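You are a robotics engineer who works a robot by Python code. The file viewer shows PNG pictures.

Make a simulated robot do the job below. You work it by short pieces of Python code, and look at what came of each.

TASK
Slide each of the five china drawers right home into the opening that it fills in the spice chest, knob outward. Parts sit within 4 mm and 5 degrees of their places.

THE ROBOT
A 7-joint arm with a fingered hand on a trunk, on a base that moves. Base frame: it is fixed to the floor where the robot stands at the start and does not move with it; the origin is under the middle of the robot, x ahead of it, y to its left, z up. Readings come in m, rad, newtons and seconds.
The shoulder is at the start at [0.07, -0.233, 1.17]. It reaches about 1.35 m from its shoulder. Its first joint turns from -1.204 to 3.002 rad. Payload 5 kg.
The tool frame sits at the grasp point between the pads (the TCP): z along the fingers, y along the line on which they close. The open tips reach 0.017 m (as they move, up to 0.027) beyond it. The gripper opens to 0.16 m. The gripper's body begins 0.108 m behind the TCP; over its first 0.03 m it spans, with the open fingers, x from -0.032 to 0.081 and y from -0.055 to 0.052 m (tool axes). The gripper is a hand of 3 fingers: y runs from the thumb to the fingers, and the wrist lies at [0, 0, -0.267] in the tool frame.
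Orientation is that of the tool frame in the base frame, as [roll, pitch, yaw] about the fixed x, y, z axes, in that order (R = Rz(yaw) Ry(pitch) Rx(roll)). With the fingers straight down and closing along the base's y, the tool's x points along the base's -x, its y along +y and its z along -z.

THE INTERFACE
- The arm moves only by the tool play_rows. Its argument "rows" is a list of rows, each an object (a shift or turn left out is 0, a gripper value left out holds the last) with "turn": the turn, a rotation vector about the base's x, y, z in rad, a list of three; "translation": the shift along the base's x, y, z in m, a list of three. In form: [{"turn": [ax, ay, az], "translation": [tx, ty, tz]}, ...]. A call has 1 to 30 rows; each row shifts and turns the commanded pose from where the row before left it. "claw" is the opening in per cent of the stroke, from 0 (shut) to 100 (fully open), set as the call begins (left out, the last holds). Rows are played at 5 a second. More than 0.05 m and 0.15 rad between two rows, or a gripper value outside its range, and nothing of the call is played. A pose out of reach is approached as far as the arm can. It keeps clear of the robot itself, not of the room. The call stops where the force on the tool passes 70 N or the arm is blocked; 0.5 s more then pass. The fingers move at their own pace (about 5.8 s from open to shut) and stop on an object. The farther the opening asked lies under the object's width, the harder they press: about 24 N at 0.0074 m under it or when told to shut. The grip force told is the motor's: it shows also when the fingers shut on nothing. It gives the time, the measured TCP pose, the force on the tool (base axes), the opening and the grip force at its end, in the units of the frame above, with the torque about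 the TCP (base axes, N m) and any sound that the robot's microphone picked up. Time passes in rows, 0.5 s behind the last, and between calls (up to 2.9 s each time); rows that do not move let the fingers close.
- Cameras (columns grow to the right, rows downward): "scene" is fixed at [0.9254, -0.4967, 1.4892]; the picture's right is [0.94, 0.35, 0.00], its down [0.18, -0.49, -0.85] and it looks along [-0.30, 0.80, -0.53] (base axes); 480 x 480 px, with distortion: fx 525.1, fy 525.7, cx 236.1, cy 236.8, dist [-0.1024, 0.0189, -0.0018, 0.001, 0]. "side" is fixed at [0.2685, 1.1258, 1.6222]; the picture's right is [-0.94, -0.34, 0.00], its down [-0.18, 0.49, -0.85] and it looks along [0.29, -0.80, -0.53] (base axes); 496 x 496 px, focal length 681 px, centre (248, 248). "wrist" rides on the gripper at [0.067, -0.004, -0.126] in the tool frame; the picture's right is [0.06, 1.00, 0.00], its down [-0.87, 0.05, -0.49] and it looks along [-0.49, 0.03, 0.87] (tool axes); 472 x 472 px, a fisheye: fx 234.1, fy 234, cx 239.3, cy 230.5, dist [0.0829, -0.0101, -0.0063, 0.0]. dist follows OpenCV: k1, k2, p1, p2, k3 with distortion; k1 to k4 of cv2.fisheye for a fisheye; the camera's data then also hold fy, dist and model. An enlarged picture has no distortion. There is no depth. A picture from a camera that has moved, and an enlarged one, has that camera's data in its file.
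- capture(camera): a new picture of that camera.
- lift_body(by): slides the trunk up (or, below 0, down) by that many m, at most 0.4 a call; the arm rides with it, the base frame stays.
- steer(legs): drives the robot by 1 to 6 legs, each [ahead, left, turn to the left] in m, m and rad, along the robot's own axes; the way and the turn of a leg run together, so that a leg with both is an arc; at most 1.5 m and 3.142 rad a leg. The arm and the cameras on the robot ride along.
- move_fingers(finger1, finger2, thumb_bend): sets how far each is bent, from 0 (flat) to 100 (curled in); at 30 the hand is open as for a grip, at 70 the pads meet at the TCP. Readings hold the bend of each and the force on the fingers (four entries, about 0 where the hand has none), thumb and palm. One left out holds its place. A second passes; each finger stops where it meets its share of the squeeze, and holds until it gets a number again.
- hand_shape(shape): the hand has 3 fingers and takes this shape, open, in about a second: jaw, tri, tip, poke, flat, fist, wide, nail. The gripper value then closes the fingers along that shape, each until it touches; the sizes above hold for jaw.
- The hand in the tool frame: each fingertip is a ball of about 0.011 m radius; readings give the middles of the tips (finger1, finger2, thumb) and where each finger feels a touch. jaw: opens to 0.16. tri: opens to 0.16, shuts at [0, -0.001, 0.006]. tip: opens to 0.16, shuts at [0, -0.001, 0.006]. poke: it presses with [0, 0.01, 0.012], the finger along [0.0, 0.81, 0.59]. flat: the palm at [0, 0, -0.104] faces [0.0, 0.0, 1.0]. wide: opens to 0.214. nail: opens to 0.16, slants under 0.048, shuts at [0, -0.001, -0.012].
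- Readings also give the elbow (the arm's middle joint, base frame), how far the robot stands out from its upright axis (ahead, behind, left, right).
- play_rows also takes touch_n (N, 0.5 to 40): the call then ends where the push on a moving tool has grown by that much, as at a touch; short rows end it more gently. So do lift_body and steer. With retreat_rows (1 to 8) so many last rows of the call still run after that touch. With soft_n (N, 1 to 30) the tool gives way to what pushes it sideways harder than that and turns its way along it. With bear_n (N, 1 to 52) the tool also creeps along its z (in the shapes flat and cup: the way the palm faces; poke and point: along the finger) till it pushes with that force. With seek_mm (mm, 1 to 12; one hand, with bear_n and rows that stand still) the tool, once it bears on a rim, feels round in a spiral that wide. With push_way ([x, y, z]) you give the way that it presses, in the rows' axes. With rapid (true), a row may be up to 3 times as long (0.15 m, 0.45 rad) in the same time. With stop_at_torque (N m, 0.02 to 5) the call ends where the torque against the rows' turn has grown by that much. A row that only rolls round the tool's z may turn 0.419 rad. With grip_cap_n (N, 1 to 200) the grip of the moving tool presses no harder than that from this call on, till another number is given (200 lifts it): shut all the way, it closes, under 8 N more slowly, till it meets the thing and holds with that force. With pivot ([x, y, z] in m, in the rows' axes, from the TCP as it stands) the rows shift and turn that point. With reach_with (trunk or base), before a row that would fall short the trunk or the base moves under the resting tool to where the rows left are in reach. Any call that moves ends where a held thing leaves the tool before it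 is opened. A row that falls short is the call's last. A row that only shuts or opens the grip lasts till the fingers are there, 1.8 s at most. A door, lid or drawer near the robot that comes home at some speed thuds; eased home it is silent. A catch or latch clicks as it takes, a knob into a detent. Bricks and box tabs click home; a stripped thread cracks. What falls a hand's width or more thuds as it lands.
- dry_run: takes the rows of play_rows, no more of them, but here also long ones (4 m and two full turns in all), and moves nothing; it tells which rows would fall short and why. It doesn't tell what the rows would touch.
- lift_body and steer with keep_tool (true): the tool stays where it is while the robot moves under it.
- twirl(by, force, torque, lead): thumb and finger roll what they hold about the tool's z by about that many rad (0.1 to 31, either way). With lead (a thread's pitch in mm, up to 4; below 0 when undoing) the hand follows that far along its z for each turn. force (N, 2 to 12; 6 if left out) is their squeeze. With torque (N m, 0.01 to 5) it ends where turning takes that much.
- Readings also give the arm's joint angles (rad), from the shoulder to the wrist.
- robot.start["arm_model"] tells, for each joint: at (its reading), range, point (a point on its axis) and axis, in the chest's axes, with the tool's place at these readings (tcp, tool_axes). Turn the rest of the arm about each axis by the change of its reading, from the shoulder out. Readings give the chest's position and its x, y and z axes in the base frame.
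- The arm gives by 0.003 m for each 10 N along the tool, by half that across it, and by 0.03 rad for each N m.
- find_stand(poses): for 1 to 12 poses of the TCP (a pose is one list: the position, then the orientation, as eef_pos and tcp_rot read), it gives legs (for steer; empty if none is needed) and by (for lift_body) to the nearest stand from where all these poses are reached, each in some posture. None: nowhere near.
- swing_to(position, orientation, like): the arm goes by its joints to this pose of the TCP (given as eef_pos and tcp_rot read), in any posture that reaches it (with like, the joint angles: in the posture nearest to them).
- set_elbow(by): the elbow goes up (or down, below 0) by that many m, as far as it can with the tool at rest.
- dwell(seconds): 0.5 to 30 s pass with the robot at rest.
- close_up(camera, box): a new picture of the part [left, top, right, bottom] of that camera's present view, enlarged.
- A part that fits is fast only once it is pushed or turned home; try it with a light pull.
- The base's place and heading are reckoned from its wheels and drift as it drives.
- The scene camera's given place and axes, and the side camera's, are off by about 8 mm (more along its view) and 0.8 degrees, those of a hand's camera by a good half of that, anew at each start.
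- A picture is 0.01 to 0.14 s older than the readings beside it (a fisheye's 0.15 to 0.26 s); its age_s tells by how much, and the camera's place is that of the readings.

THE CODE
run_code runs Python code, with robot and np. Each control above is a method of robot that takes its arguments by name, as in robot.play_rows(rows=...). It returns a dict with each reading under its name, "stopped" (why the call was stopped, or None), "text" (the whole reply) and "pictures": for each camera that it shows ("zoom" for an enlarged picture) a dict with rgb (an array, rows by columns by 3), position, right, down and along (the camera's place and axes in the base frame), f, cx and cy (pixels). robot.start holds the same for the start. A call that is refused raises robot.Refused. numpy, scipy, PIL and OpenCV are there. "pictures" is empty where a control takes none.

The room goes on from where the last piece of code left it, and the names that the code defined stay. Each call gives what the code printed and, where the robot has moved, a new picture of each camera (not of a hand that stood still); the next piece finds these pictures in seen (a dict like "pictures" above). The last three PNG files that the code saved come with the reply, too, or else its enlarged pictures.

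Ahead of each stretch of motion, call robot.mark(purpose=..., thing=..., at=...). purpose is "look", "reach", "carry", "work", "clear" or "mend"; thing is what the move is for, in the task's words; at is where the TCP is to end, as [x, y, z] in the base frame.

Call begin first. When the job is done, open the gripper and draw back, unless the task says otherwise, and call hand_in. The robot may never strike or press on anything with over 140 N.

Request:
begin()

```text
The code runs in /workdir/runs/start0.
t: 0.0
eef_pos: [0.6591, -0.2142, 1.1554]
tcp_rot: [3.139, -0.002, -3.142]
force: [-0.7, -0.5, -0.6]
moment: [0.01, 0.0, 0.03]
gripper_width: 0.16
finger_force: 0.0
shape: jaw
bend: [30.0, 30.0, 30.0]
finger forces: [0.0, 0.0, 0.1, 0.0, 0.0, 0.0]
fingertips: [[0.0146, 0.0901, 0.007], [-0.015, 0.0905, 0.0069], [-0.0005, -0.0922, 0.0056]]
joint angles: [2.438, 0.66, -2.018, 1.944, -1.461, 0.656, 1.168]
elbow: [0.3831, -0.548, 1.5137]
trunk travel left (down, up): [-0.56, 0.38]
robot x, y, heading: [-0.0001, 0.0017, 0.002]
stands out: [0.724, 0.28, 0.28, 0.65]
chest position: [0.0044, -0.0044, 1.1696]
chest axes: [[1.0, 0.0, -0.0038], [0.0, 1.0, 0.0038], [0.0038, -0.0038, 1.0]]
at 0 s; pictures: scene, wrist, side
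```

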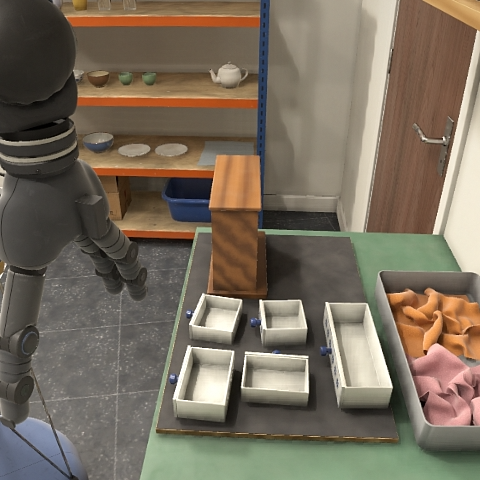

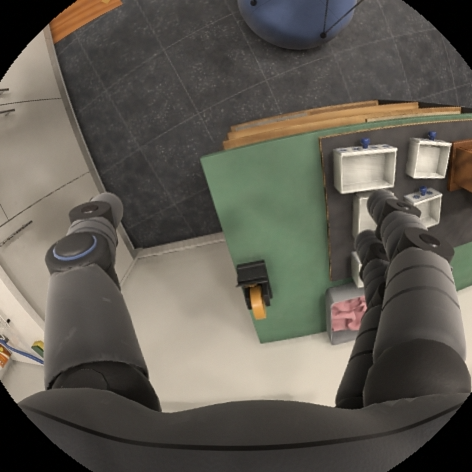

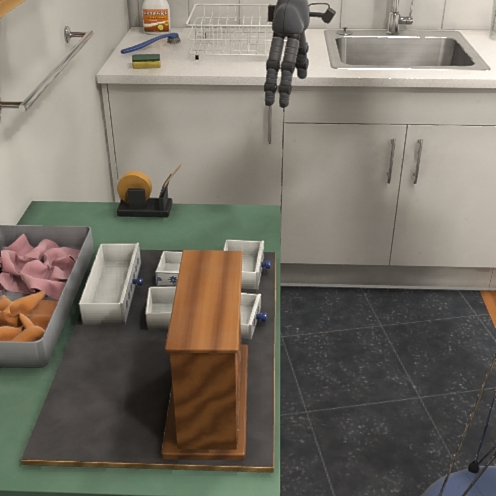

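```python
import json
print({k:v for k,v in robot.start.items() if k not in('pictures','text')})
for k,p in robot.start['pictures'].items():
    print(k,{a:b for a,b in p.items() if a!='rgb'})
from PIL import Image
z1=robot.close_up(camera='scene',box=[150,220,410,480])['pictures']['zoom']
z2=robot.close_up(camera='side',box=[50,220,310,480])['pictures']['zoom']
z3=robot.close_up(camera='wrist',box=[312,110,472,270])['pictures']['zoom']
for z in (z1,z2,z3): print({a:b for a,b in z.items() if a!='rgb'},z['rgb'].shape)
```

```text
{'stopped': None, 't': 0.0, 'eef_pos': [0.6591, -0.2142, 1.1554], 'tcp_rot': [3.139, -0.002, -3.142], 'force': [-0.7, -0.5, -0.6], 'moment': [0.01, 0.0, 0.03], 'gripper_width': 0.16, 'finger_force': 0.0, 'shape': 'jaw', 'bend': [30.0, 30.0, 30.0], 'finger forces': [0.0, 0.0, 0.1, 0.0, 0.0, 0.0], 'fingertips': [[0.0146, 0.0901, 0.007], [-0.015, 0.0905, 0.0069], [-0.0005, -0.0922, 0.0056]], 'joint angles': [2.438, 0.66, -2.018, 1.944, -1.461, 0.656, 1.168], 'elbow': [0.3831, -0.548, 1.5137], 'trunk travel left (down, up)': [-0.56, 0.38], 'robot x, y, heading': [-0.0001, 0.0017, 0.002], 'stands out': [0.724, 0.28, 0.28, 0.65], 'chest position': [0.0044, -0.0044, 1.1696], 'chest axes': [[1.0, 0.0, -0.0038], [0.0, 1.0, 0.0038], [0.0038, -0.0038, 1.0]], 'arm_model': {'at': [2.43805, 0.65956, -2.01778, 1.94499, -1.46084, 0.65572, 1.16693], 'range': [[-1.15192, 2.96706], [-0.40143, 2.56563], [-2.56563, 2.56563], [0.03491, 2.51327], [-1.46608, 1.46608], [-2.00713, 2.00713], [-3.00197, 3.00197]], 'point': [[0.0656, -0.1408, 0.0013], [0.0656, -0.2287, 0.0017], [0.1513, -0.3316, 0.1039], [0.3773, -0.5447, 0.3479], [0.5967, -0.18, 0.3329], [0.65, -0.2031, 0.2588], [0.6504, -0.2035, 0.2038]], 'axis': [[0.0, -1.0, 0.0038], [0.765, -0.0025, -0.644], [0.5089, -0.6104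, 0.6069], [-0.5193, 0.3445, 0.782], [0.7246, -0.3075, 0.6167], [0.3932, 0.9194, -0.0036], [0.0067, -0.0067, -1.0]], 'slides': [False, False, False, False, False, False, False], 'tcp': [0.6518, -0.2049, -0.0079], 'tool_axes': [[-1.0, 0.0003, -0.0067], [0.0003, 1.0, -0.0067], [0.0067, -0.0067, -1.0]]}}
scene {'position': array([ 0.9254, -0.4967,  1.4892]), 'right': array([0.9377, 0.3475, 0.    ]), 'down': array([ 0.1826, -0.4925, -0.8509]), 'along': array([-0.2957,  0.7979, -0.5253]), 'f': 525.1, 'cx': 236.1, 'cy': 236.8, 'fy': 525.7, 'dist': array([-0.1024,  0.0189, -0.0018,  0.001 ,  0.    ]), 'model': 'radial', 'age_s': 0.049}
wrist {'position': array([ 0.5929, -0.2172,  1.2815]), 'right': array([-0.0608,  0.9982,  0.0012]), 'down': array([0.8694, 0.0524, 0.4913]), 'along': array([ 0.4904,  0.0309, -0.871 ]), 'f': 234.1, 'cx': 239.3, 'cy': 230.5, 'fy': 234.0, 'dist': array([ 0.0829, -0.0101, -0.0063,  0.    ]), 'model': 'fisheye', 'age_s': 0.173}
side {'position': array([0.2685, 1.1258, 1.6222]), 'right': array([-0.9392, -0.3433,  0.    ]), 'down': array([-0.1808,  0.4945, -0.8502]), 'along': array([ 0.2919, -0.7985, -0.5265]), 'f': 681.4, 'cx': 248.0, 'cy': 248.0, 'age_s': 0.047}
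{'position': array([ 0.9254, -0.4967,  1.4892]), 'right': array([0.9377, 0.3475, 0.    ]), 'down': array([ 0.1826, -0.4925, -0.8509]), 'along': array([-0.2957,  0.7979, -0.5253]), 'f': 937.8, 'cx': 158.5, 'cy': 30.0, 'age_s': 0.049} (480, 480, 3)
{'position': array([0.2685, 1.1258, 1.6222]), 'right': array([-0.9392, -0.3433,  0.    ]), 'down': array([-0.1808,  0.4945, -0.8502]), 'along': array([ 0.2919, -0.7985, -0.5265]), 'f': 1299.9, 'cx': 377.7, 'cy': 53.4, 'age_s': 0.047} (496, 496, 3)
{'position': array([ 0.5929, -0.2172,  1.2815]), 'right': array([-0.0608,  0.9982,  0.0012]), 'down': array([0.8694, 0.0524, 0.4913]), 'along': array([ 0.4904,  0.0309, -0.871 ]), 'f': 389.2, 'cx': -125.0, 'cy': 344.9, 'age_s': 0.173} (472, 472, 3)
at 0 s; pictures: 002_zoom.png, 003_zoom.png, 004_zoom.png
```

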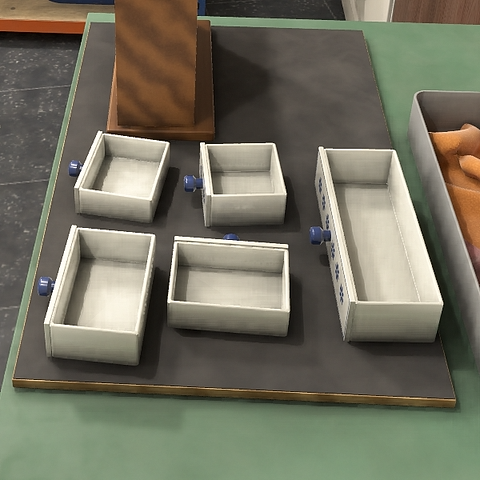

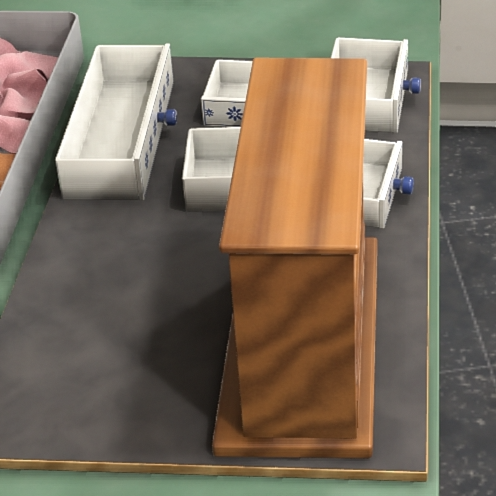

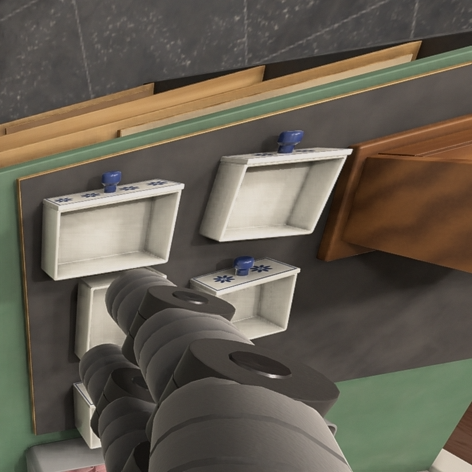

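```python
import cv2
from scipy.spatial.transform import Rotation as Rot
from scipy.optimize import least_squares
np.set_printoptions(precision=4,suppress=True,linewidth=160)
def camR(p):
    R=np.array([p['right'],p['down'],p['along']],float)
    u,s,vt=np.linalg.svd(R); return u@vt
def proj(p,X):
    X=np.atleast_2d(np.array(X,float)); c=(X-np.array(p['position']))@camR(p).T
    x=c[:,0]/c[:,2]; y=c[:,1]/c[:,2]; m=p.get('model')
    if m=='fisheye':
        r=np.hypot(c[:,0],c[:,1]); th=np.arctan2(r,c[:,2]); k=p['dist']
        td=th*(1+k[0]*th**2+k[1]*th**4+k[2]*th**6+k[3]*th**8); x=c[:,0]/np.maximum(r,1e-9)*td; y=c[:,1]/np.maximum(r,1e-9)*td
    elif m=='radial':
        k=p['dist']; r2=x*x+y*y; g=1+k[0]*r2+k[1]*r2**2+k[4]*r2**3
        x,y=x*g+2*k[2]*x*y+k[3]*(r2+2*x*x), y*g+k[2]*(r2+2*y*y)+2*k[3]*x*y
    return np.c_[p['f']*x+p['cx'],p.get('fy',p['f'])*y+p['cy']]
def ray(p,uv):
    x=(uv[0]-p['cx'])/p['f']; y=(uv[1]-p['cy'])/p.get('fy',p['f']); m=p.get('model')
    if m=='fisheye':
        td=np.hypot(x,y); th=td; k=p['dist']
        for i in range(50): th=td/(1+k[0]*th**2+k[1]*th**4+k[2]*th**6+k[3]*th**8)
        d=np.array([x/td*np.sin(th),y/td*np.sin(th),np.cos(th)])
    elif m=='radial':
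        q=cv2.undistortPoints(np.array([[[x,y]]]),np.eye(3),np.array(p['dist']))[0,0]; d=np.array([q[0],q[1],1])
    else: d=np.array([x,y,1.])
    d=camR(p).T@d; return np.array(p['position'],float),d/np.linalg.norm(d)
def onz(p,uv,z):
    o,d=ray(p,uv); return o+d*(z-o[2])/d[2]
def tri(*obs):
    A=np.zeros((3,3));b=np.zeros(3);rs=[ray(p,uv) for p,uv in obs]
    for o,d in rs:
        M=np.eye(3)-np.outer(d,d);A+=M;b+=M@o
    X=np.linalg.solve(A,b); return X,[float(np.linalg.norm(np.cross(X-o,d))) for o,d in rs]
Z={}
def zoom(name,cam,box):
    Z[name]=robot.close_up(camera=cam,box=box)['pictures']['zoom']; return Z[name]
def show(p,fn,s=2,grid=True,lines=None,pts=None):
    im=cv2.resize(np.ascontiguousarray(p['rgb']),None,fx=s,fy=s,interpolation=cv2.INTER_CUBIC)
    if grid:
        for v in range(0,p['rgb'].shape[0],50):
            cv2.line(im,(0,int((v+.5)*s)),(8,int((v+.5)*s)),(255,255,0),1);cv2.putText(im,str(v),(9,int(v*s)+4),0,0.35,(255,255,0),1)
            cv2.line(im,(int((v+.5)*s),0),(int((v+.5)*s),8),(255,255,0),1);cv2.putText(im,str(v),(int(v*s)-8,20),0,0.35,(255,255,0),1)
    for L in (lines or []):
        a,b=np.array(L[0]),np.array(L[1]); col=L[2] if len(L)>2 else (255,0,0)
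        uv=(proj(p,a+np.linspace(0,1,12)[:,None]*(b-a))+.5)*s-.5
        if np.abs(uv).max()<2e4: cv2.polylines(im,[np.round(uv*16).astype(np.int32)],False,col,1,cv2.LINE_AA,4)
    for q in (pts if pts is not None else []):
        uv=(proj(p,q)[0]+.5)*s-.5; cv2.circle(im,(int(round(uv[0])),int(round(uv[1]))),3,(0,255,0),1)
    if fn: Image.fromarray(im).save(fn)
    return im
Z['s_all']=z1;Z['d_all']=z2;Z['w_all']=z3
zoom('s1','scene',[180,280,320,420]);zoom('s2','scene',[160,330,320,490-10]) if False else None
zoom('s2','scene',[160,320,320,480]);zoom('s3','scene',[290,290,420,420])
show(Z['s1'],'a.png');show(Z['s2'],'b.png');show(Z['s3'],'c.png')
```

```text
at 0 s; pictures: a.png, b.png, c.png
```

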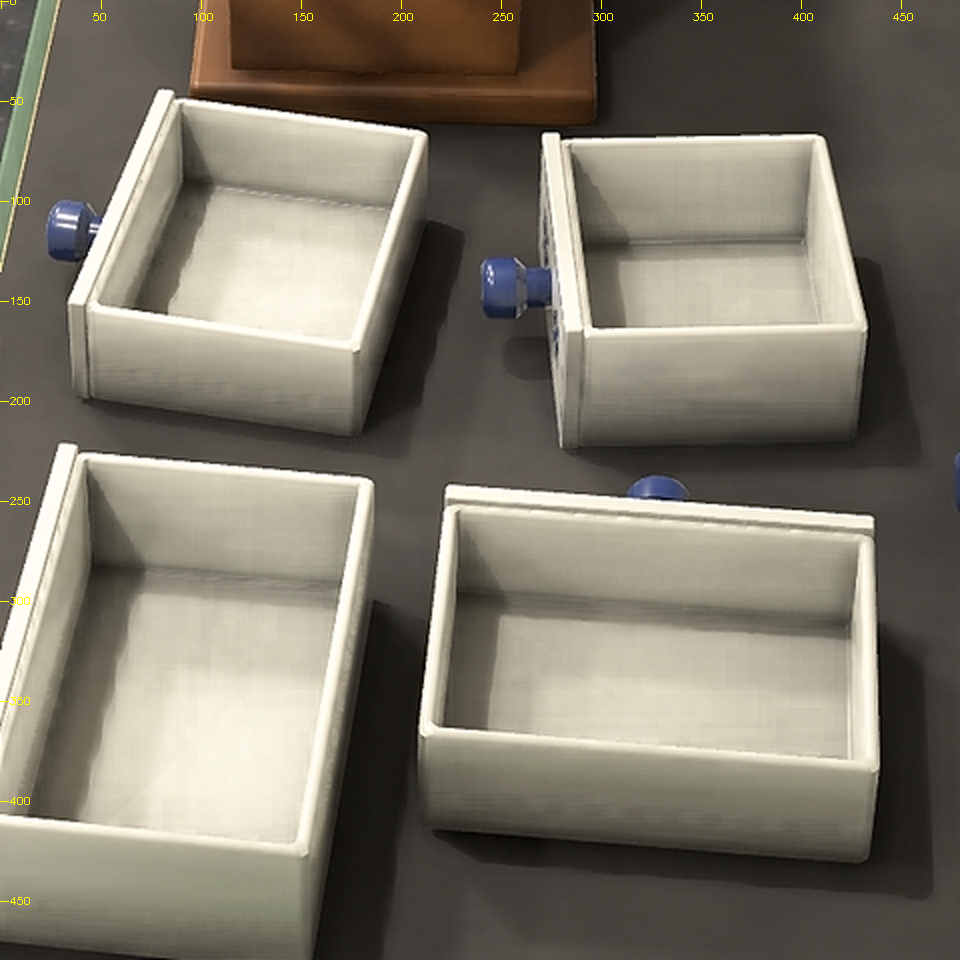

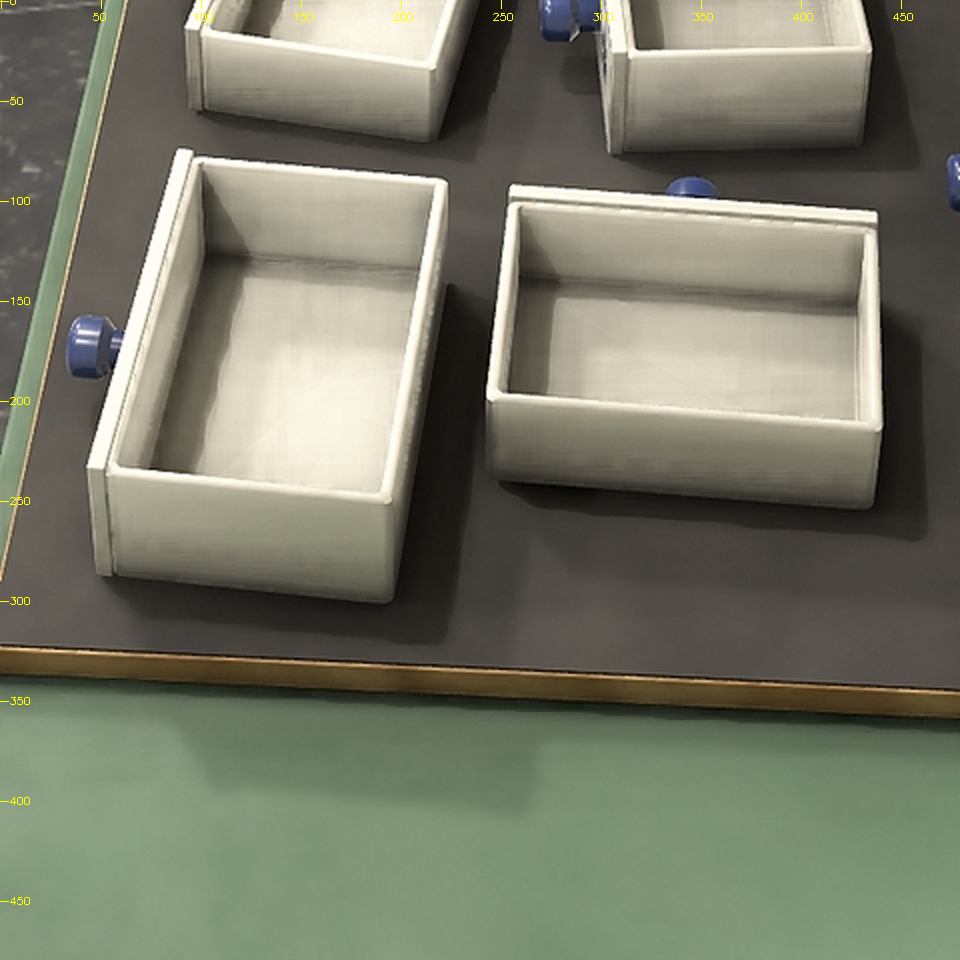

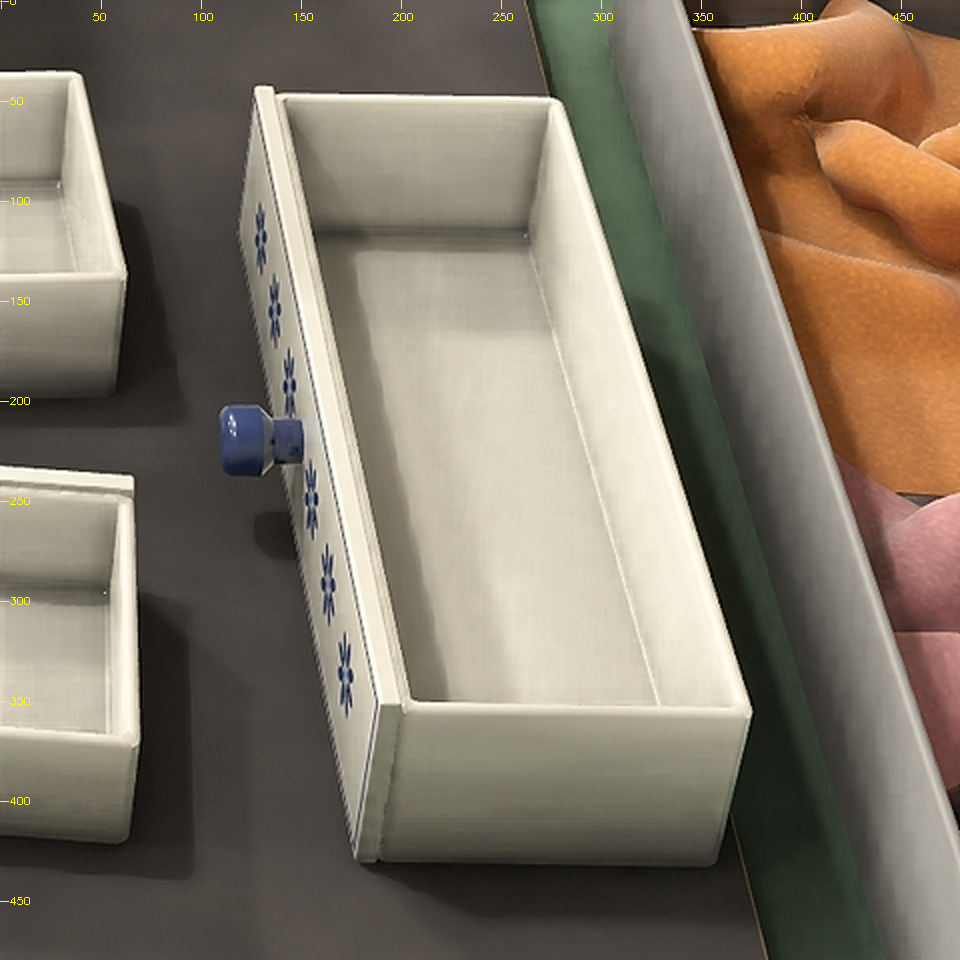

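```python
zoom('d1','side',[70,225,190,345]);zoom('d2','side',[180,230,300,350]);zoom('d3','side',[140,330,290,480])
show(Z['d1'],'a.png');show(Z['d2'],'b.png');show(Z['d3'],'c.png')
```

```text
at 0 s; pictures: a.png, b.png, c.png
```

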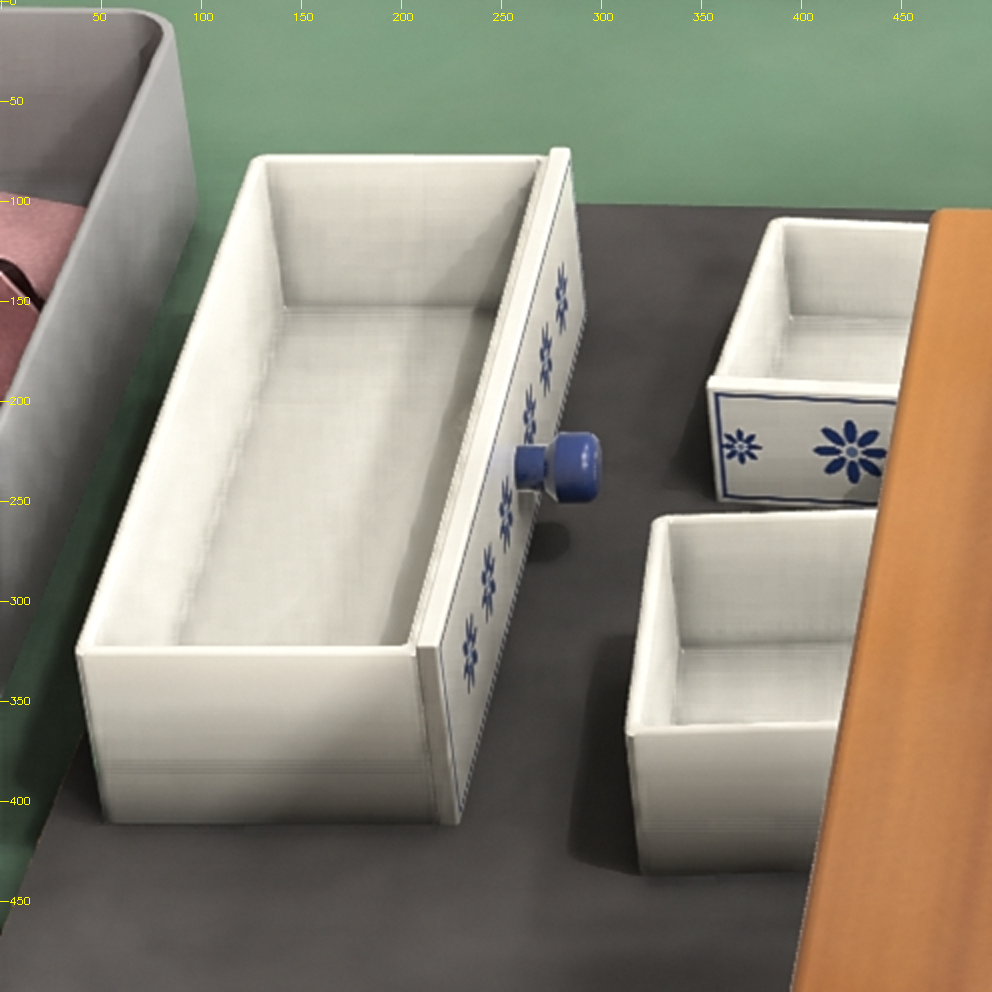

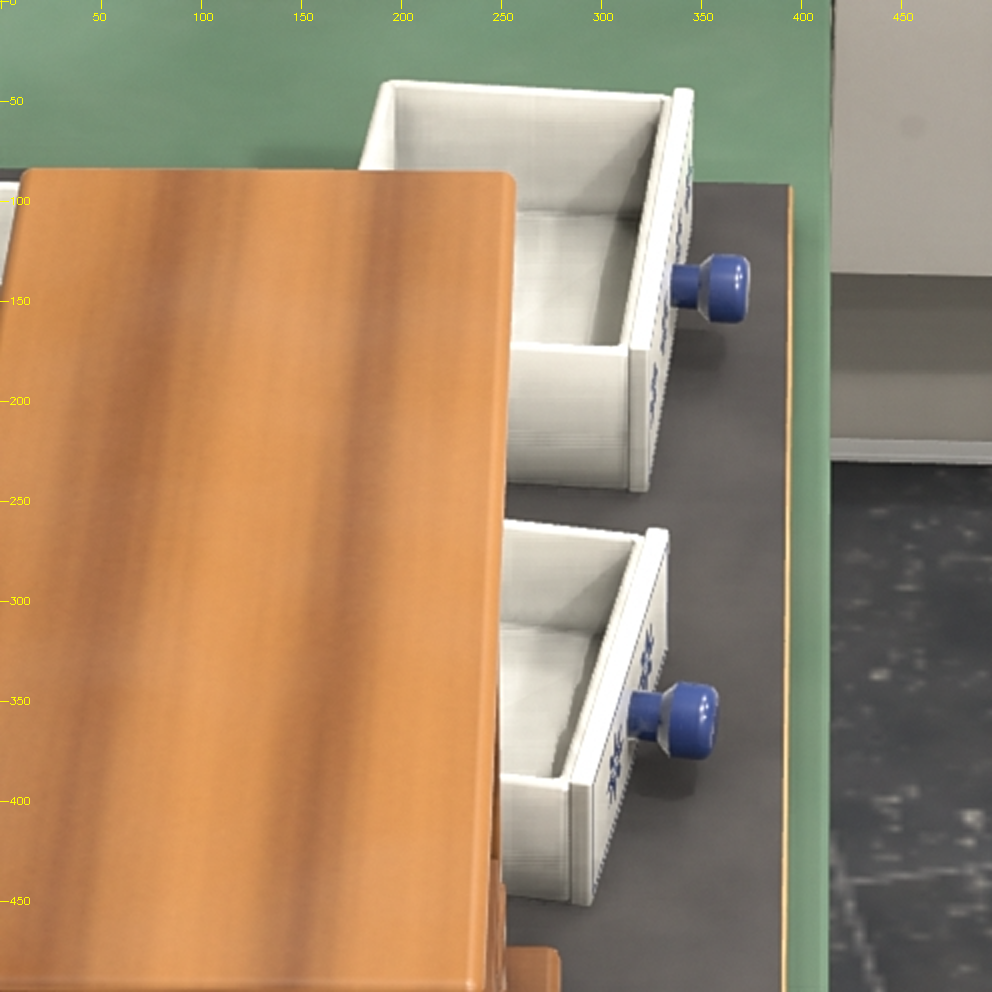

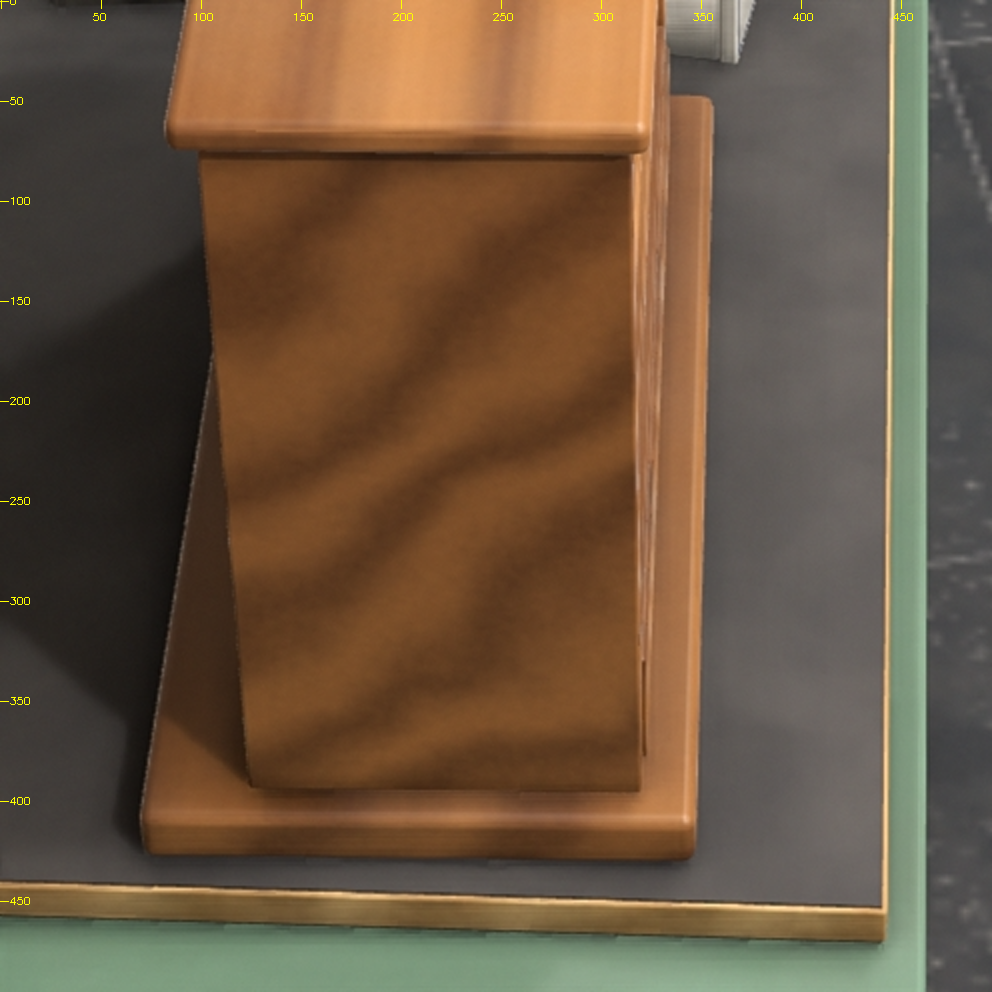

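```python
zoom('s4','scene',[160,145,320,305]);zoom('w1','wrist',[322,122,412,212]);zoom('w2','wrist',[382,122,472,212])
show(Z['s4'],'a.png');show(Z['w1'],'b.png');show(Z['w2'],'c.png')
```

```text
at 0 s; pictures: a.png, b.png, c.png
```

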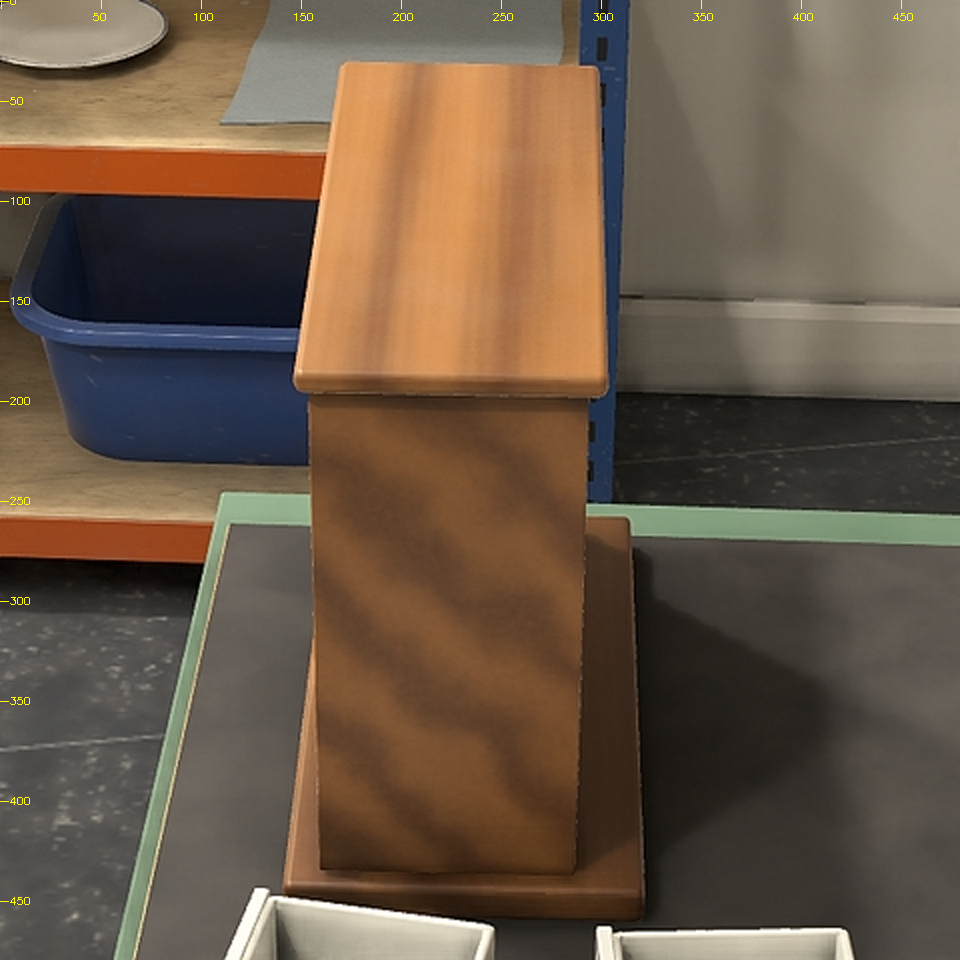

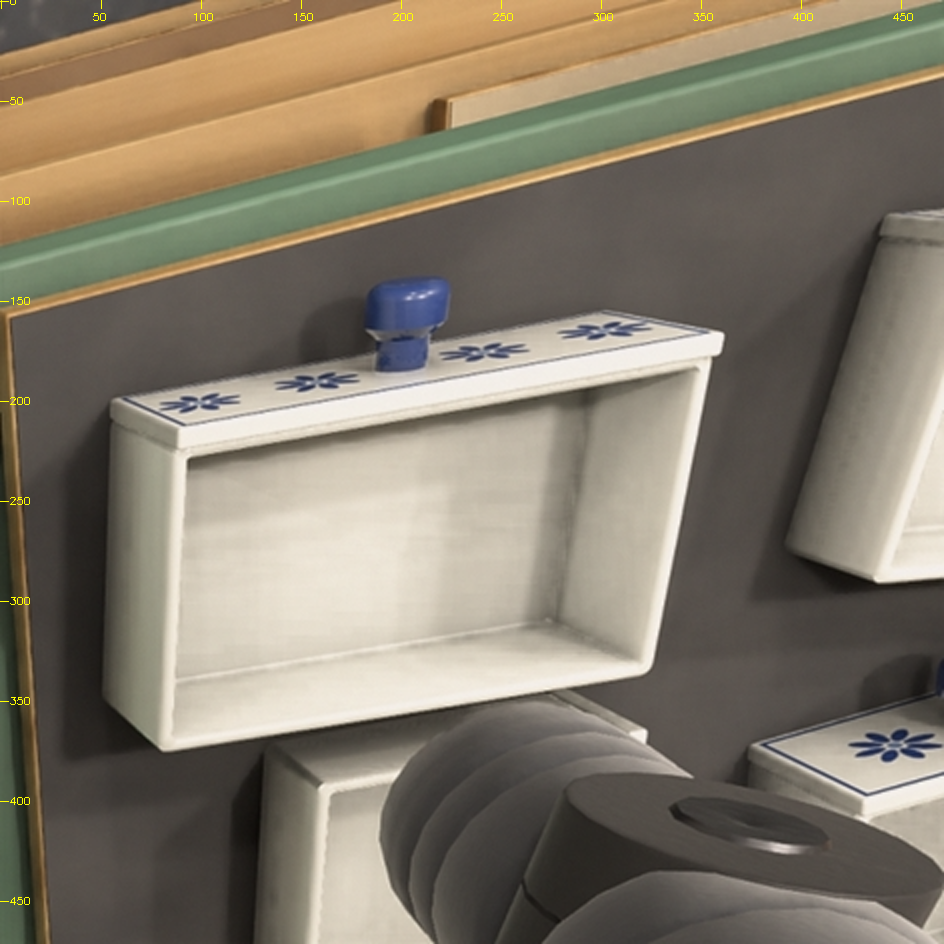

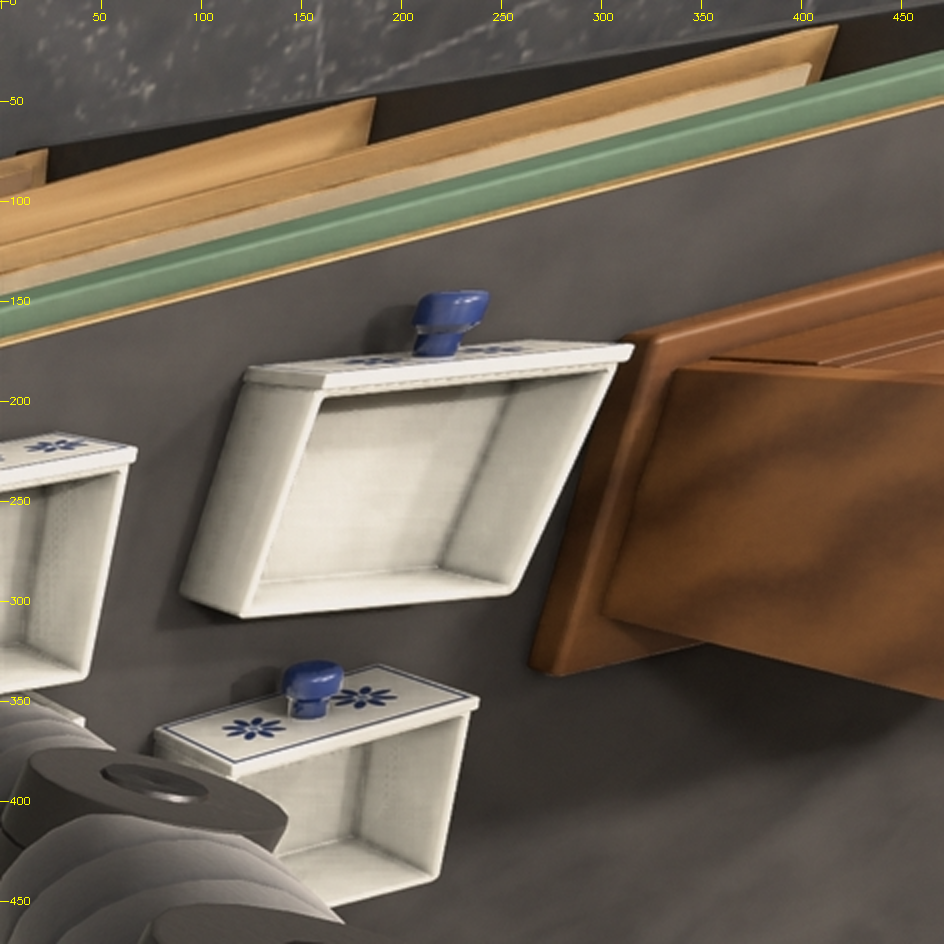

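```python
OBS=[]
def add(view,obj,d):
    for k,uv in d.items(): OBS.append((view,obj,k,(np.array(uv,float)+.5)/2-.5))
# keys: F(front face)/P(plate back)/K(back) ; +/- local y ; t/b
add('s1','B',{'F+t':(159,90),'P+t':(173,91),'F-t':(69,302),'P-t':(86,303),'F-b':(75,397),'K+t':(428,131),'K-t':(359,349),'K-b':(360,436)})
add('s1','D',{'F+t':(543,133),'P+t':(559,133),'F-t':(565,331),'P-t':(582,331),'F-b':(563,447),'K+t':(824,134),'K-t':(867,330),'K-b':(856,441)})
add('s1','C',{'F-t':(447,485),'F+t':(873,516),'K-t':(420,733),'K+t':(879,769),'K+b':(869,862),'K-b':(425,826)})
add('s2','A',{'F+t':(177,149),'F-t':(88,467),'P-t':(106,468),'F-b':(97,575),'K+t':(448,179),'K-t':(391,501),'K-b':(393,603)})
add('s3','E',{'F+t':(256,86),'F-t':(380,703),'P-t':(400,704),'F-b':(356,861),'K+t':(559,97),'K-t':(752,712),'K-b':(718,866)})
add('d1','E',{'F-t':(569,148),'F+t':(438,646),'P+t':(417,646),'F+b':(459,824),'K-t':(253,155),'K+t':(76,652),'K+b':(104,823)})
add('d1','C',{'F+t':(708,385),'F+b':(718,501),'K+t':(772,217)})
add('d1','D',{'K-t':(653,516),'K+t':(626,733),'K+b':(640,875)})
add('d2','A',{'F-t':(693,89),'F+t':(648,349),'F+b':(648,491),'K-t':(383,80)})
add('d2','B',{'F-t':(668,530),'F+t':(591,785),'F+b':(591,905)})
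add('w1','A',{'F-t':(180,428),'F+t':(724,333),'F-b':(112,400),'F+b':(605,310),'K-t':(163,752),'K+t':(652,672),'K-b':(103,697)})
add('w2','B',{'F-t':(326,374),'F+t':(634,344),'F-b':(246,367),'K-t':(243,618),'K+t':(514,596),'K-b':(180,594)})
add('w2','D',{'F-t':(233,766),'F+t':(479,698),'F-b':(155,728),'F+b':(381,663),'K+t':(439,879)})
add('s4','ch',{'TF+':(342,62),'TK+':(599,66),'TF-':(294,378),'TK-':(608,383),'BF-':(321,869),'BK-':(574,874),'PF-':(284,886),'PK-':(646,893),'QK-':(643,919)})
add('d2','ch',{'TK-':(22,168),'TF-':(516,172)})
add('d3','ch',{'TK+':(166,128),'TF+':(650,132),'BK+':(251,787),'BF+':(640,792),'PK+':(141,817),'QK+':(146,854),'PF+':(696,822),'QF+':(694,859),'PF-':(713,97)})
add('w2','ch',{'BF-':(677,368),'BK-':(604,613)})
P={'z0':0.87,'t':0.005,'L':0.08,'dw':0.002,'dh':0.002}
for n,(x,y,a,w,h) in dict(A=(.62,.06,.3,.13,.05),B=(.58,.2,.2,.1,.05),C=(.75,.16,-1.3,.13,.05),D=(.7,.25,.3,.1,.05),E=(.86,.2,.35,.23,.06)).items():
    P.update({n+'x':x,n+'y':y,n+'a':a,n+'w':w,n+'h':h})
P.update(cx=.58,cy=.4,ca=.33,cW=.24,cD=.09,cH=.22,cb=.012,to=.005,po=.015)
for c in 'sdw':
    for i in range(6): P[c+'c%d'%i]=0.
def Rz(a): return Rot.from_euler('z',a).as_matrix()
def corr(p,c,P):
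    e=np.array([P[c+'c%d'%i] for i in range(6)]); R=camR(p); q=dict(p)
    q['position']=np.array(p['position'])+R.T@e[:3]; R2=Rot.from_rotvec(e[3:]).as_matrix().T@R
    q['right'],q['down'],q['along']=R2; return q
def dloc(n,k,P):
    s=1 if k[1]=='+' else -1
    if k[0]=='K': return np.array([P['L'],s*(P[n+'w']/2-P['dw']),(P[n+'h']-P['dh']) if k[2]=='t' else 0])
    return np.array([0 if k[0]=='F' else P['t'],s*P[n+'w']/2,P[n+'h'] if k[2]=='t' else 0])
def dW(n,l,P): return np.array([P[n+'x'],P[n+'y'],P['z0']])+Rz(P[n+'a'])@np.array(l)
def cWd(l,P): return np.array([P['cx'],P['cy'],P['z0']])+Rz(P['ca'])@np.array(l)
def pt(obj,k,P):
    if obj=='ch':
        o={'T':P['to'],'B':0,'P':P['po'],'Q':P['po']}[k[0]]; z={'T':P['cH'],'B':P['cb'],'P':P['cb'],'Q':0}[k[0]]
        return cWd([-o if k[1]=='F' else P['cD']+o,(1 if k[2]=='+' else -1)*(P['cW']/2+o),z],P)
    return dW(obj,dloc(obj,k,P),P)
def resid(P):
    r=[];cc={}
    for v,o,k,uv in OBS:
        if v not in cc: cc[v]=corr(Z[v],v[0],P)
        r+=list((proj(cc[v],pt(o,k,P))[0]-uv)/1.0)
    for c in 'sdw':
        s=.6 if c=='w' else 1
        r+=[P[c+'c%d'%i]/(s*[.005,.005,.008,.008,.008,.008][i]) for i in range(6)]
    return np.array(r)
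def fit(P,fn,keys=None):
    keys=keys or list(P)
    def f(x):
        Q=dict(P);Q.update(zip(keys,x));return fn(Q)
    s=least_squares(f,[P[k] for k in keys],loss='soft_l1',f_scale=2,x_scale=.01)
    Q=dict(P);Q.update(zip(keys,s.x)); sd=np.sqrt(np.diag(np.linalg.pinv(s.jac.T@s.jac)))
    return Q,dict(zip(keys,sd)),s.fun
P,sd,r=fit(P,resid)
print('rms',r.std(),np.abs(r).max())
for k in P: print(k,round(P[k],4),round(sd[k],4),end=' | ')
```

```text
rms 2.779753013029035 20.813440662785354
z0 0.8327 0.0044 | t 0.0043 0.0002 | L 0.0791 0.0005 | dw 0.0003 0.0002 | dh 0.0018 0.0002 | Ax 0.6381 0.0028 | Ay 0.0225 0.0028 | Aa 0.2376 0.0034 | Aw 0.1173 0.0008 | Ah 0.0417 0.0004 | Bx 0.5927 0.0028 | By 0.1829 0.0031 | Ba 0.1546 0.0039 | Bw 0.0935 0.0007 | Bh 0.0332 0.0004 | Cx 0.7685 0.0029 | Cy 0.122 0.003 | Ca -1.3071 0.0044 | Cw 0.1058 0.0008 | Ch 0.0336 0.0004 | Dx 0.7143 0.0029 | Dy 0.2024 0.0032 | Da 0.3925 0.0043 | Dw 0.0819 0.0006 | Dh 0.0409 0.0004 | Ex 0.8531 0.0031 | Ey 0.1703 0.0032 | Ea 0.343 0.0031 | Ew 0.2073 0.0012 | Eh 0.0493 0.0004 | cx 0.5546 0.0029 | cy 0.3771 0.0037 | ca 0.3308 0.0031 | cW 0.2264 0.0018 | cD 0.0864 0.0008 | cH 0.2057 0.0014 | cb 0.0132 0.0008 | to 0.0048 0.0004 | po 0.0124 0.0004 | sc0 0.0003 0.0034 | sc1 -0.0062 0.0036 | sc2 -0.0106 0.0044 | sc3 -0.0072 0.0023 | sc4 -0.0019 0.0027 | sc5 -0.0047 0.0021 | dc0 0.0004 0.004 | dc1 0.002 0.0038 | dc2 0.0046 0.0076 | dc3 -0.004 0.002 | dc4 0.0034 0.0025 | dc5 0.0028 0.002 | wc0 0.0002 0.0028 | wc1 -0.0007 0.0025 | wc2 0.0031 0.0036 | wc3 0.0013 0.003 | wc4 -0.008 0.0036 | wc5 -0.0031 0.0028 |
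at 0 s; pictures: none, as the robot has not moved
```

```python
for (v,o,k,uv),e in zip(OBS,r[:2*len(OBS)].reshape(-1,2)):
    if np.abs(e).max()>3.5: print(v,o,k,e)
def dlines(n,P,T=None):
    f=(lambda l:dW(n,l,P)) if T is None else (lambda l:T[0]+T[1]@np.array(l))
    g=lambda k:f(dloc(n,k,P))
    E=[('F+t','F-t'),('F+b','F-b'),('F+t','F+b'),('F-t','F-b'),('K+t','K-t'),('K+b','K-b'),('K+t','K+b'),('K-t','K-b'),('F+t','K+t'),('F-t','K-t'),('F+b','K+b'),('F-b','K-b')]
    return [(g(a),g(b)) for a,b in E]
def clines(P):
    L=[]
    for t in 'TBPQ':
        ks=[t+'F+',t+'F-',t+'K-',t+'K+']
        L+=[(pt('ch',ks[i],P),pt('ch',ks[(i+1)%4],P),(0,255,255)) for i in range(4)]
    return L
LL=sum([dlines(n,P) for n in 'ABCDE'],[])+clines(P)
show(corr(Z['s_all'],'s',P),'a.png',lines=LL);show(corr(Z['d_all'],'d',P),'b.png',lines=LL);show(corr(Z['w_all'],'w',P),'c.png',lines=LL)
```

```text
s4 ch PK- [-15.1943   1.6945]
s4 ch QK- [-14.2818   4.1944]
d2 ch TK- [-1.0865  4.0589]
d2 ch TF- [0.9678 3.9822]
d3 ch TK+ [-1.1108 -3.5417]
d3 ch PK+ [20.8134  3.6636]
d3 ch QK+ [20.2169  5.8839]
d3 ch PF+ [-1.3676  4.1542]
d3 ch QF+ [-0.2738  6.3844]
d3 ch PF- [-0.6609 -7.2609]
at 0 s; pictures: a.png, b.png, c.png
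```

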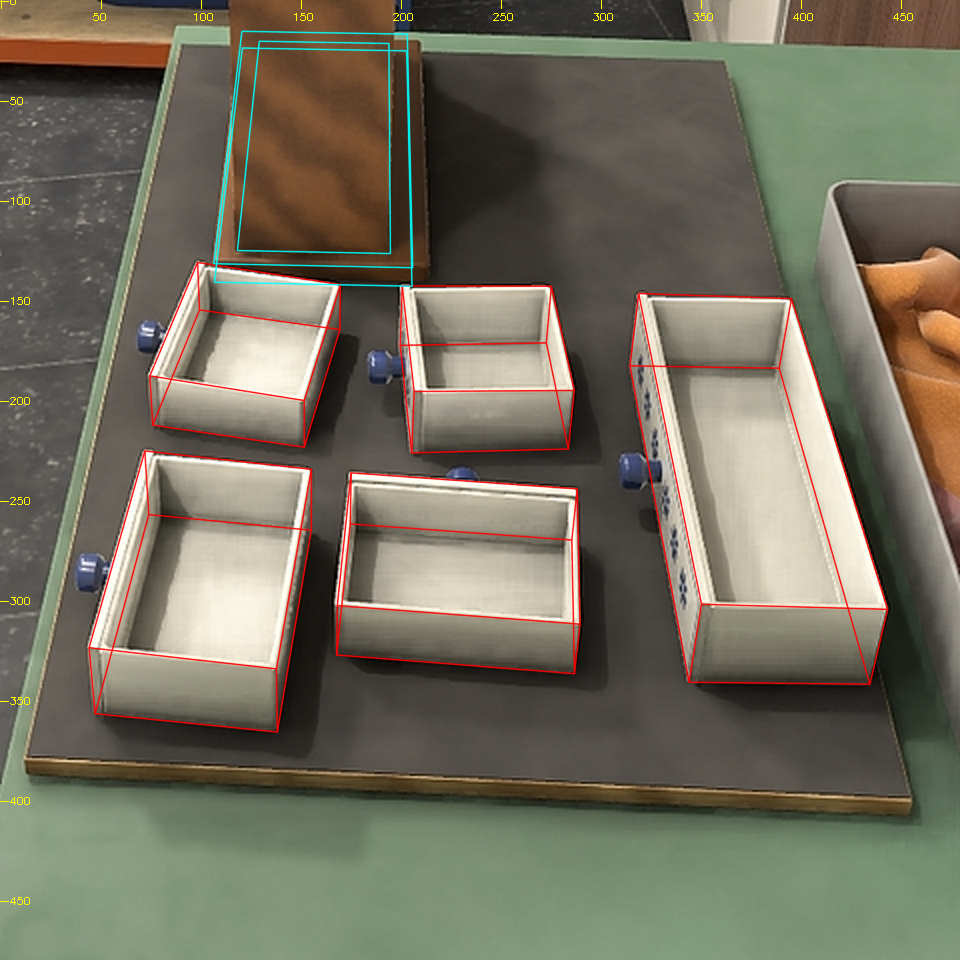

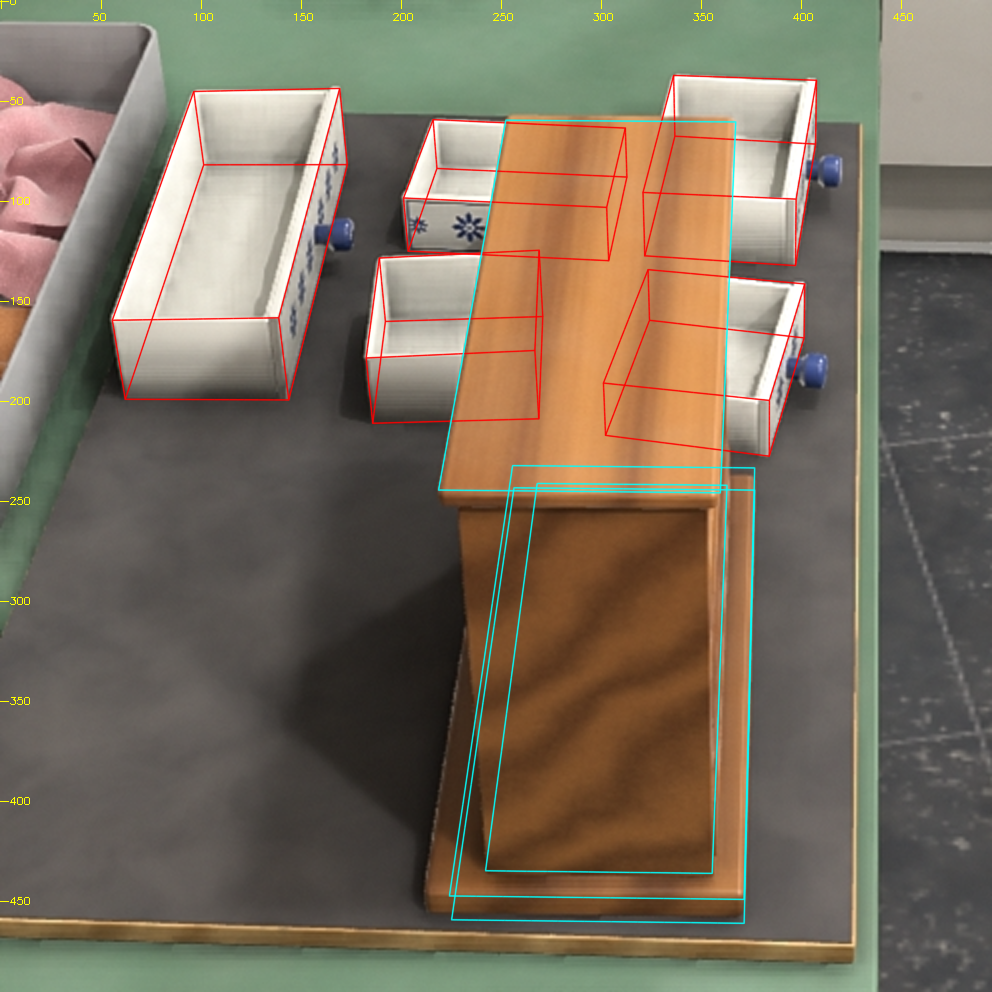

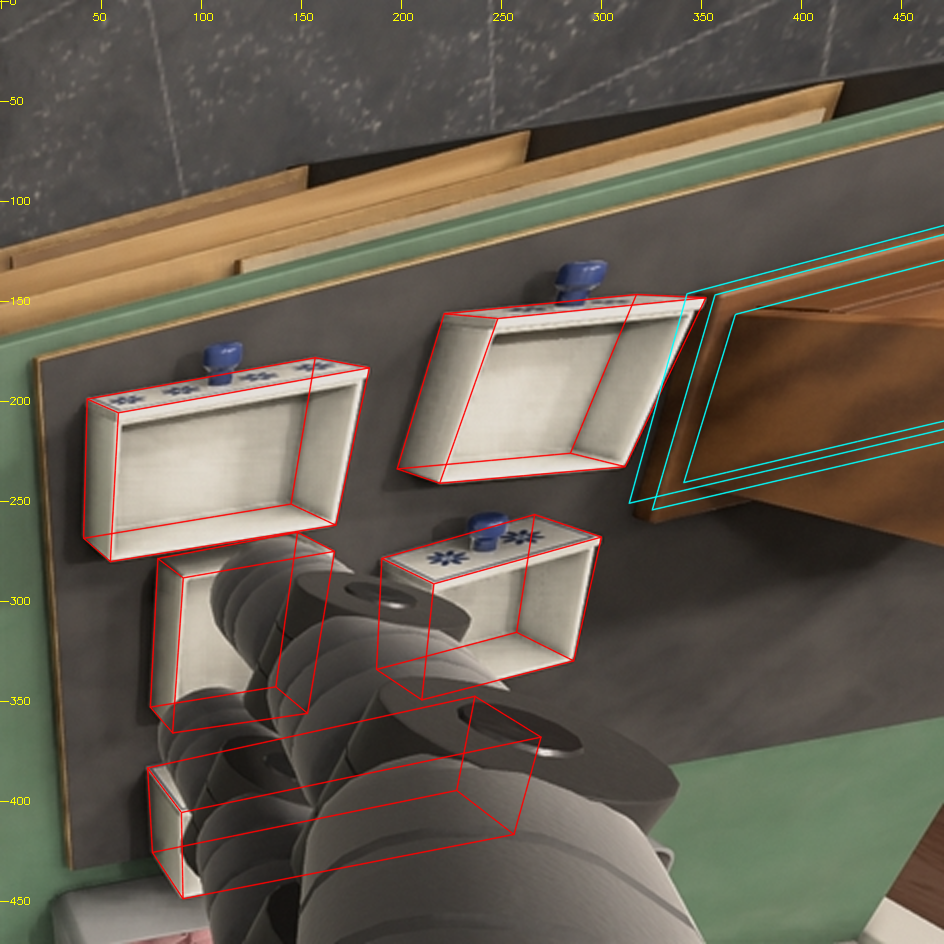

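```python
P.update(pf=.012,pk=.025,ps=.007)
def pt(obj,k,P):
    if obj=='ch':
        of,ok,os_={'T':(P['to'],)*3,'B':(0,0,0),'P':(P['pf'],P['pk'],P['ps']),'Q':(P['pf'],P['pk'],P['ps'])}[k[0]]; z={'T':P['cH'],'B':P['cb'],'P':P['cb'],'Q':0}[k[0]]
        return cWd([-of if k[1]=='F' else P['cD']+ok,(1 if k[2]=='+' else -1)*(P['cW']/2+os_),z],P)
    return dW(obj,dloc(obj,k,P),P)
P.pop('po')
P,sd,r=fit(P,resid)
print('rms',r.std(),np.abs(r).max())
for k in P: print(k,round(P[k],4),end=' | ')
def toC(X,P_=None):
    Q=P_ or P; return Rz(Q['ca']).T@(np.array(X)-[Q['cx'],Q['cy'],Q['z0']])
# plan view
im=np.full((900,900,3),255,np.uint8)
def pl(X): l=toC(X); return (int(250-l[1]*1400),int(700-l[0]*1400))
for n in 'ABCDE':
    cs=[pt(n,k,P) for k in('F+b','F-b','K-b','K+b')]
    print('\n',n,[np.round(toC(c)[:2]*1000) for c in cs])
    cv2.polylines(im,[np.array([pl(c) for c in cs])],True,(0,0,0),1);cv2.putText(im,n,pl(dW(n,[.04,0,0],P)),0,1,(0,0,0))
    cv2.polylines(im,[np.array([pl(dW(n,c,P)) for c in([0,.009,0],[-.02,.009,0],[-.02,-.009,0],[0,-.009,0])])],True,(0,0,255),1)
for t in 'BPT': cv2.polylines(im,[np.array([pl(pt('ch',t+k,P)) for k in('F+','F-','K-','K+')])],True,(150,80,0),1)
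Image.fromarray(im).save('a.png')
zoom('sh','scene',[0,160,160,320]);zoom('dh','side',[225,0,345,120])
show(Z['sh'],'b.png');show(Z['dh'],'c.png')
```

```text
rms 0.6066042504458624 2.081504929616443
z0 0.8338 | t 0.0042 | L 0.0791 | dw 0.0004 | dh 0.0017 | Ax 0.6385 | Ay 0.0232 | Aa 0.2375 | Aw 0.1175 | Ah 0.0414 | Bx 0.5931 | By 0.1838 | Ba 0.1544 | Bw 0.0936 | Bh 0.0331 | Cx 0.7688 | Cy 0.1225 | Ca -1.3071 | Cw 0.1058 | Ch 0.0336 | Dx 0.7146 | Dy 0.2032 | Da 0.3924 | Dw 0.0819 | Dh 0.0411 | Ex 0.8534 | Ey 0.1707 | Ea 0.3424 | Ew 0.2075 | Eh 0.0495 | cx 0.5551 | cy 0.3788 | ca 0.3312 | cW 0.2285 | cD 0.0845 | cH 0.2064 | cb 0.0129 | to 0.0055 | sc0 -0.0005 | sc1 -0.004 | sc2 -0.0112 | sc3 -0.0034 | sc4 -0.0006 | sc5 -0.0058 | dc0 0.0009 | dc1 0.0022 | dc2 0.0044 | dc3 -0.0035 | dc4 0.0027 | dc5 0.0046 | wc0 0.0006 | wc1 -0.0001 | wc2 0.0023 | wc3 0.0004 | wc4 -0.0074 | wc5 -0.0033 | pf 0.013 | pk 0.0235 | ps 0.0075 | 
 A [array([ -31., -305.]), array([ -42., -422.]), array([  36., -429.]), array([  47., -313.])]

 B [array([ -19., -151.]), array([ -36., -243.]), array([  42., -256.]), array([  59., -165.])]

 C [array([ 172., -315.]), array([  66., -308.]), array([  61., -387.]), array([ 166., -394.])]

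 D [array([  91., -177.]), array([  96., -259.]), array([ 175., -254.]), array([ 170., -173.])]

 E [array([ 213., -190.]), array([ 216., -397.]), array([ 295., -396.]), array([ 292., -189.])]
at 0 s; pictures: a.png, b.png, c.png
```

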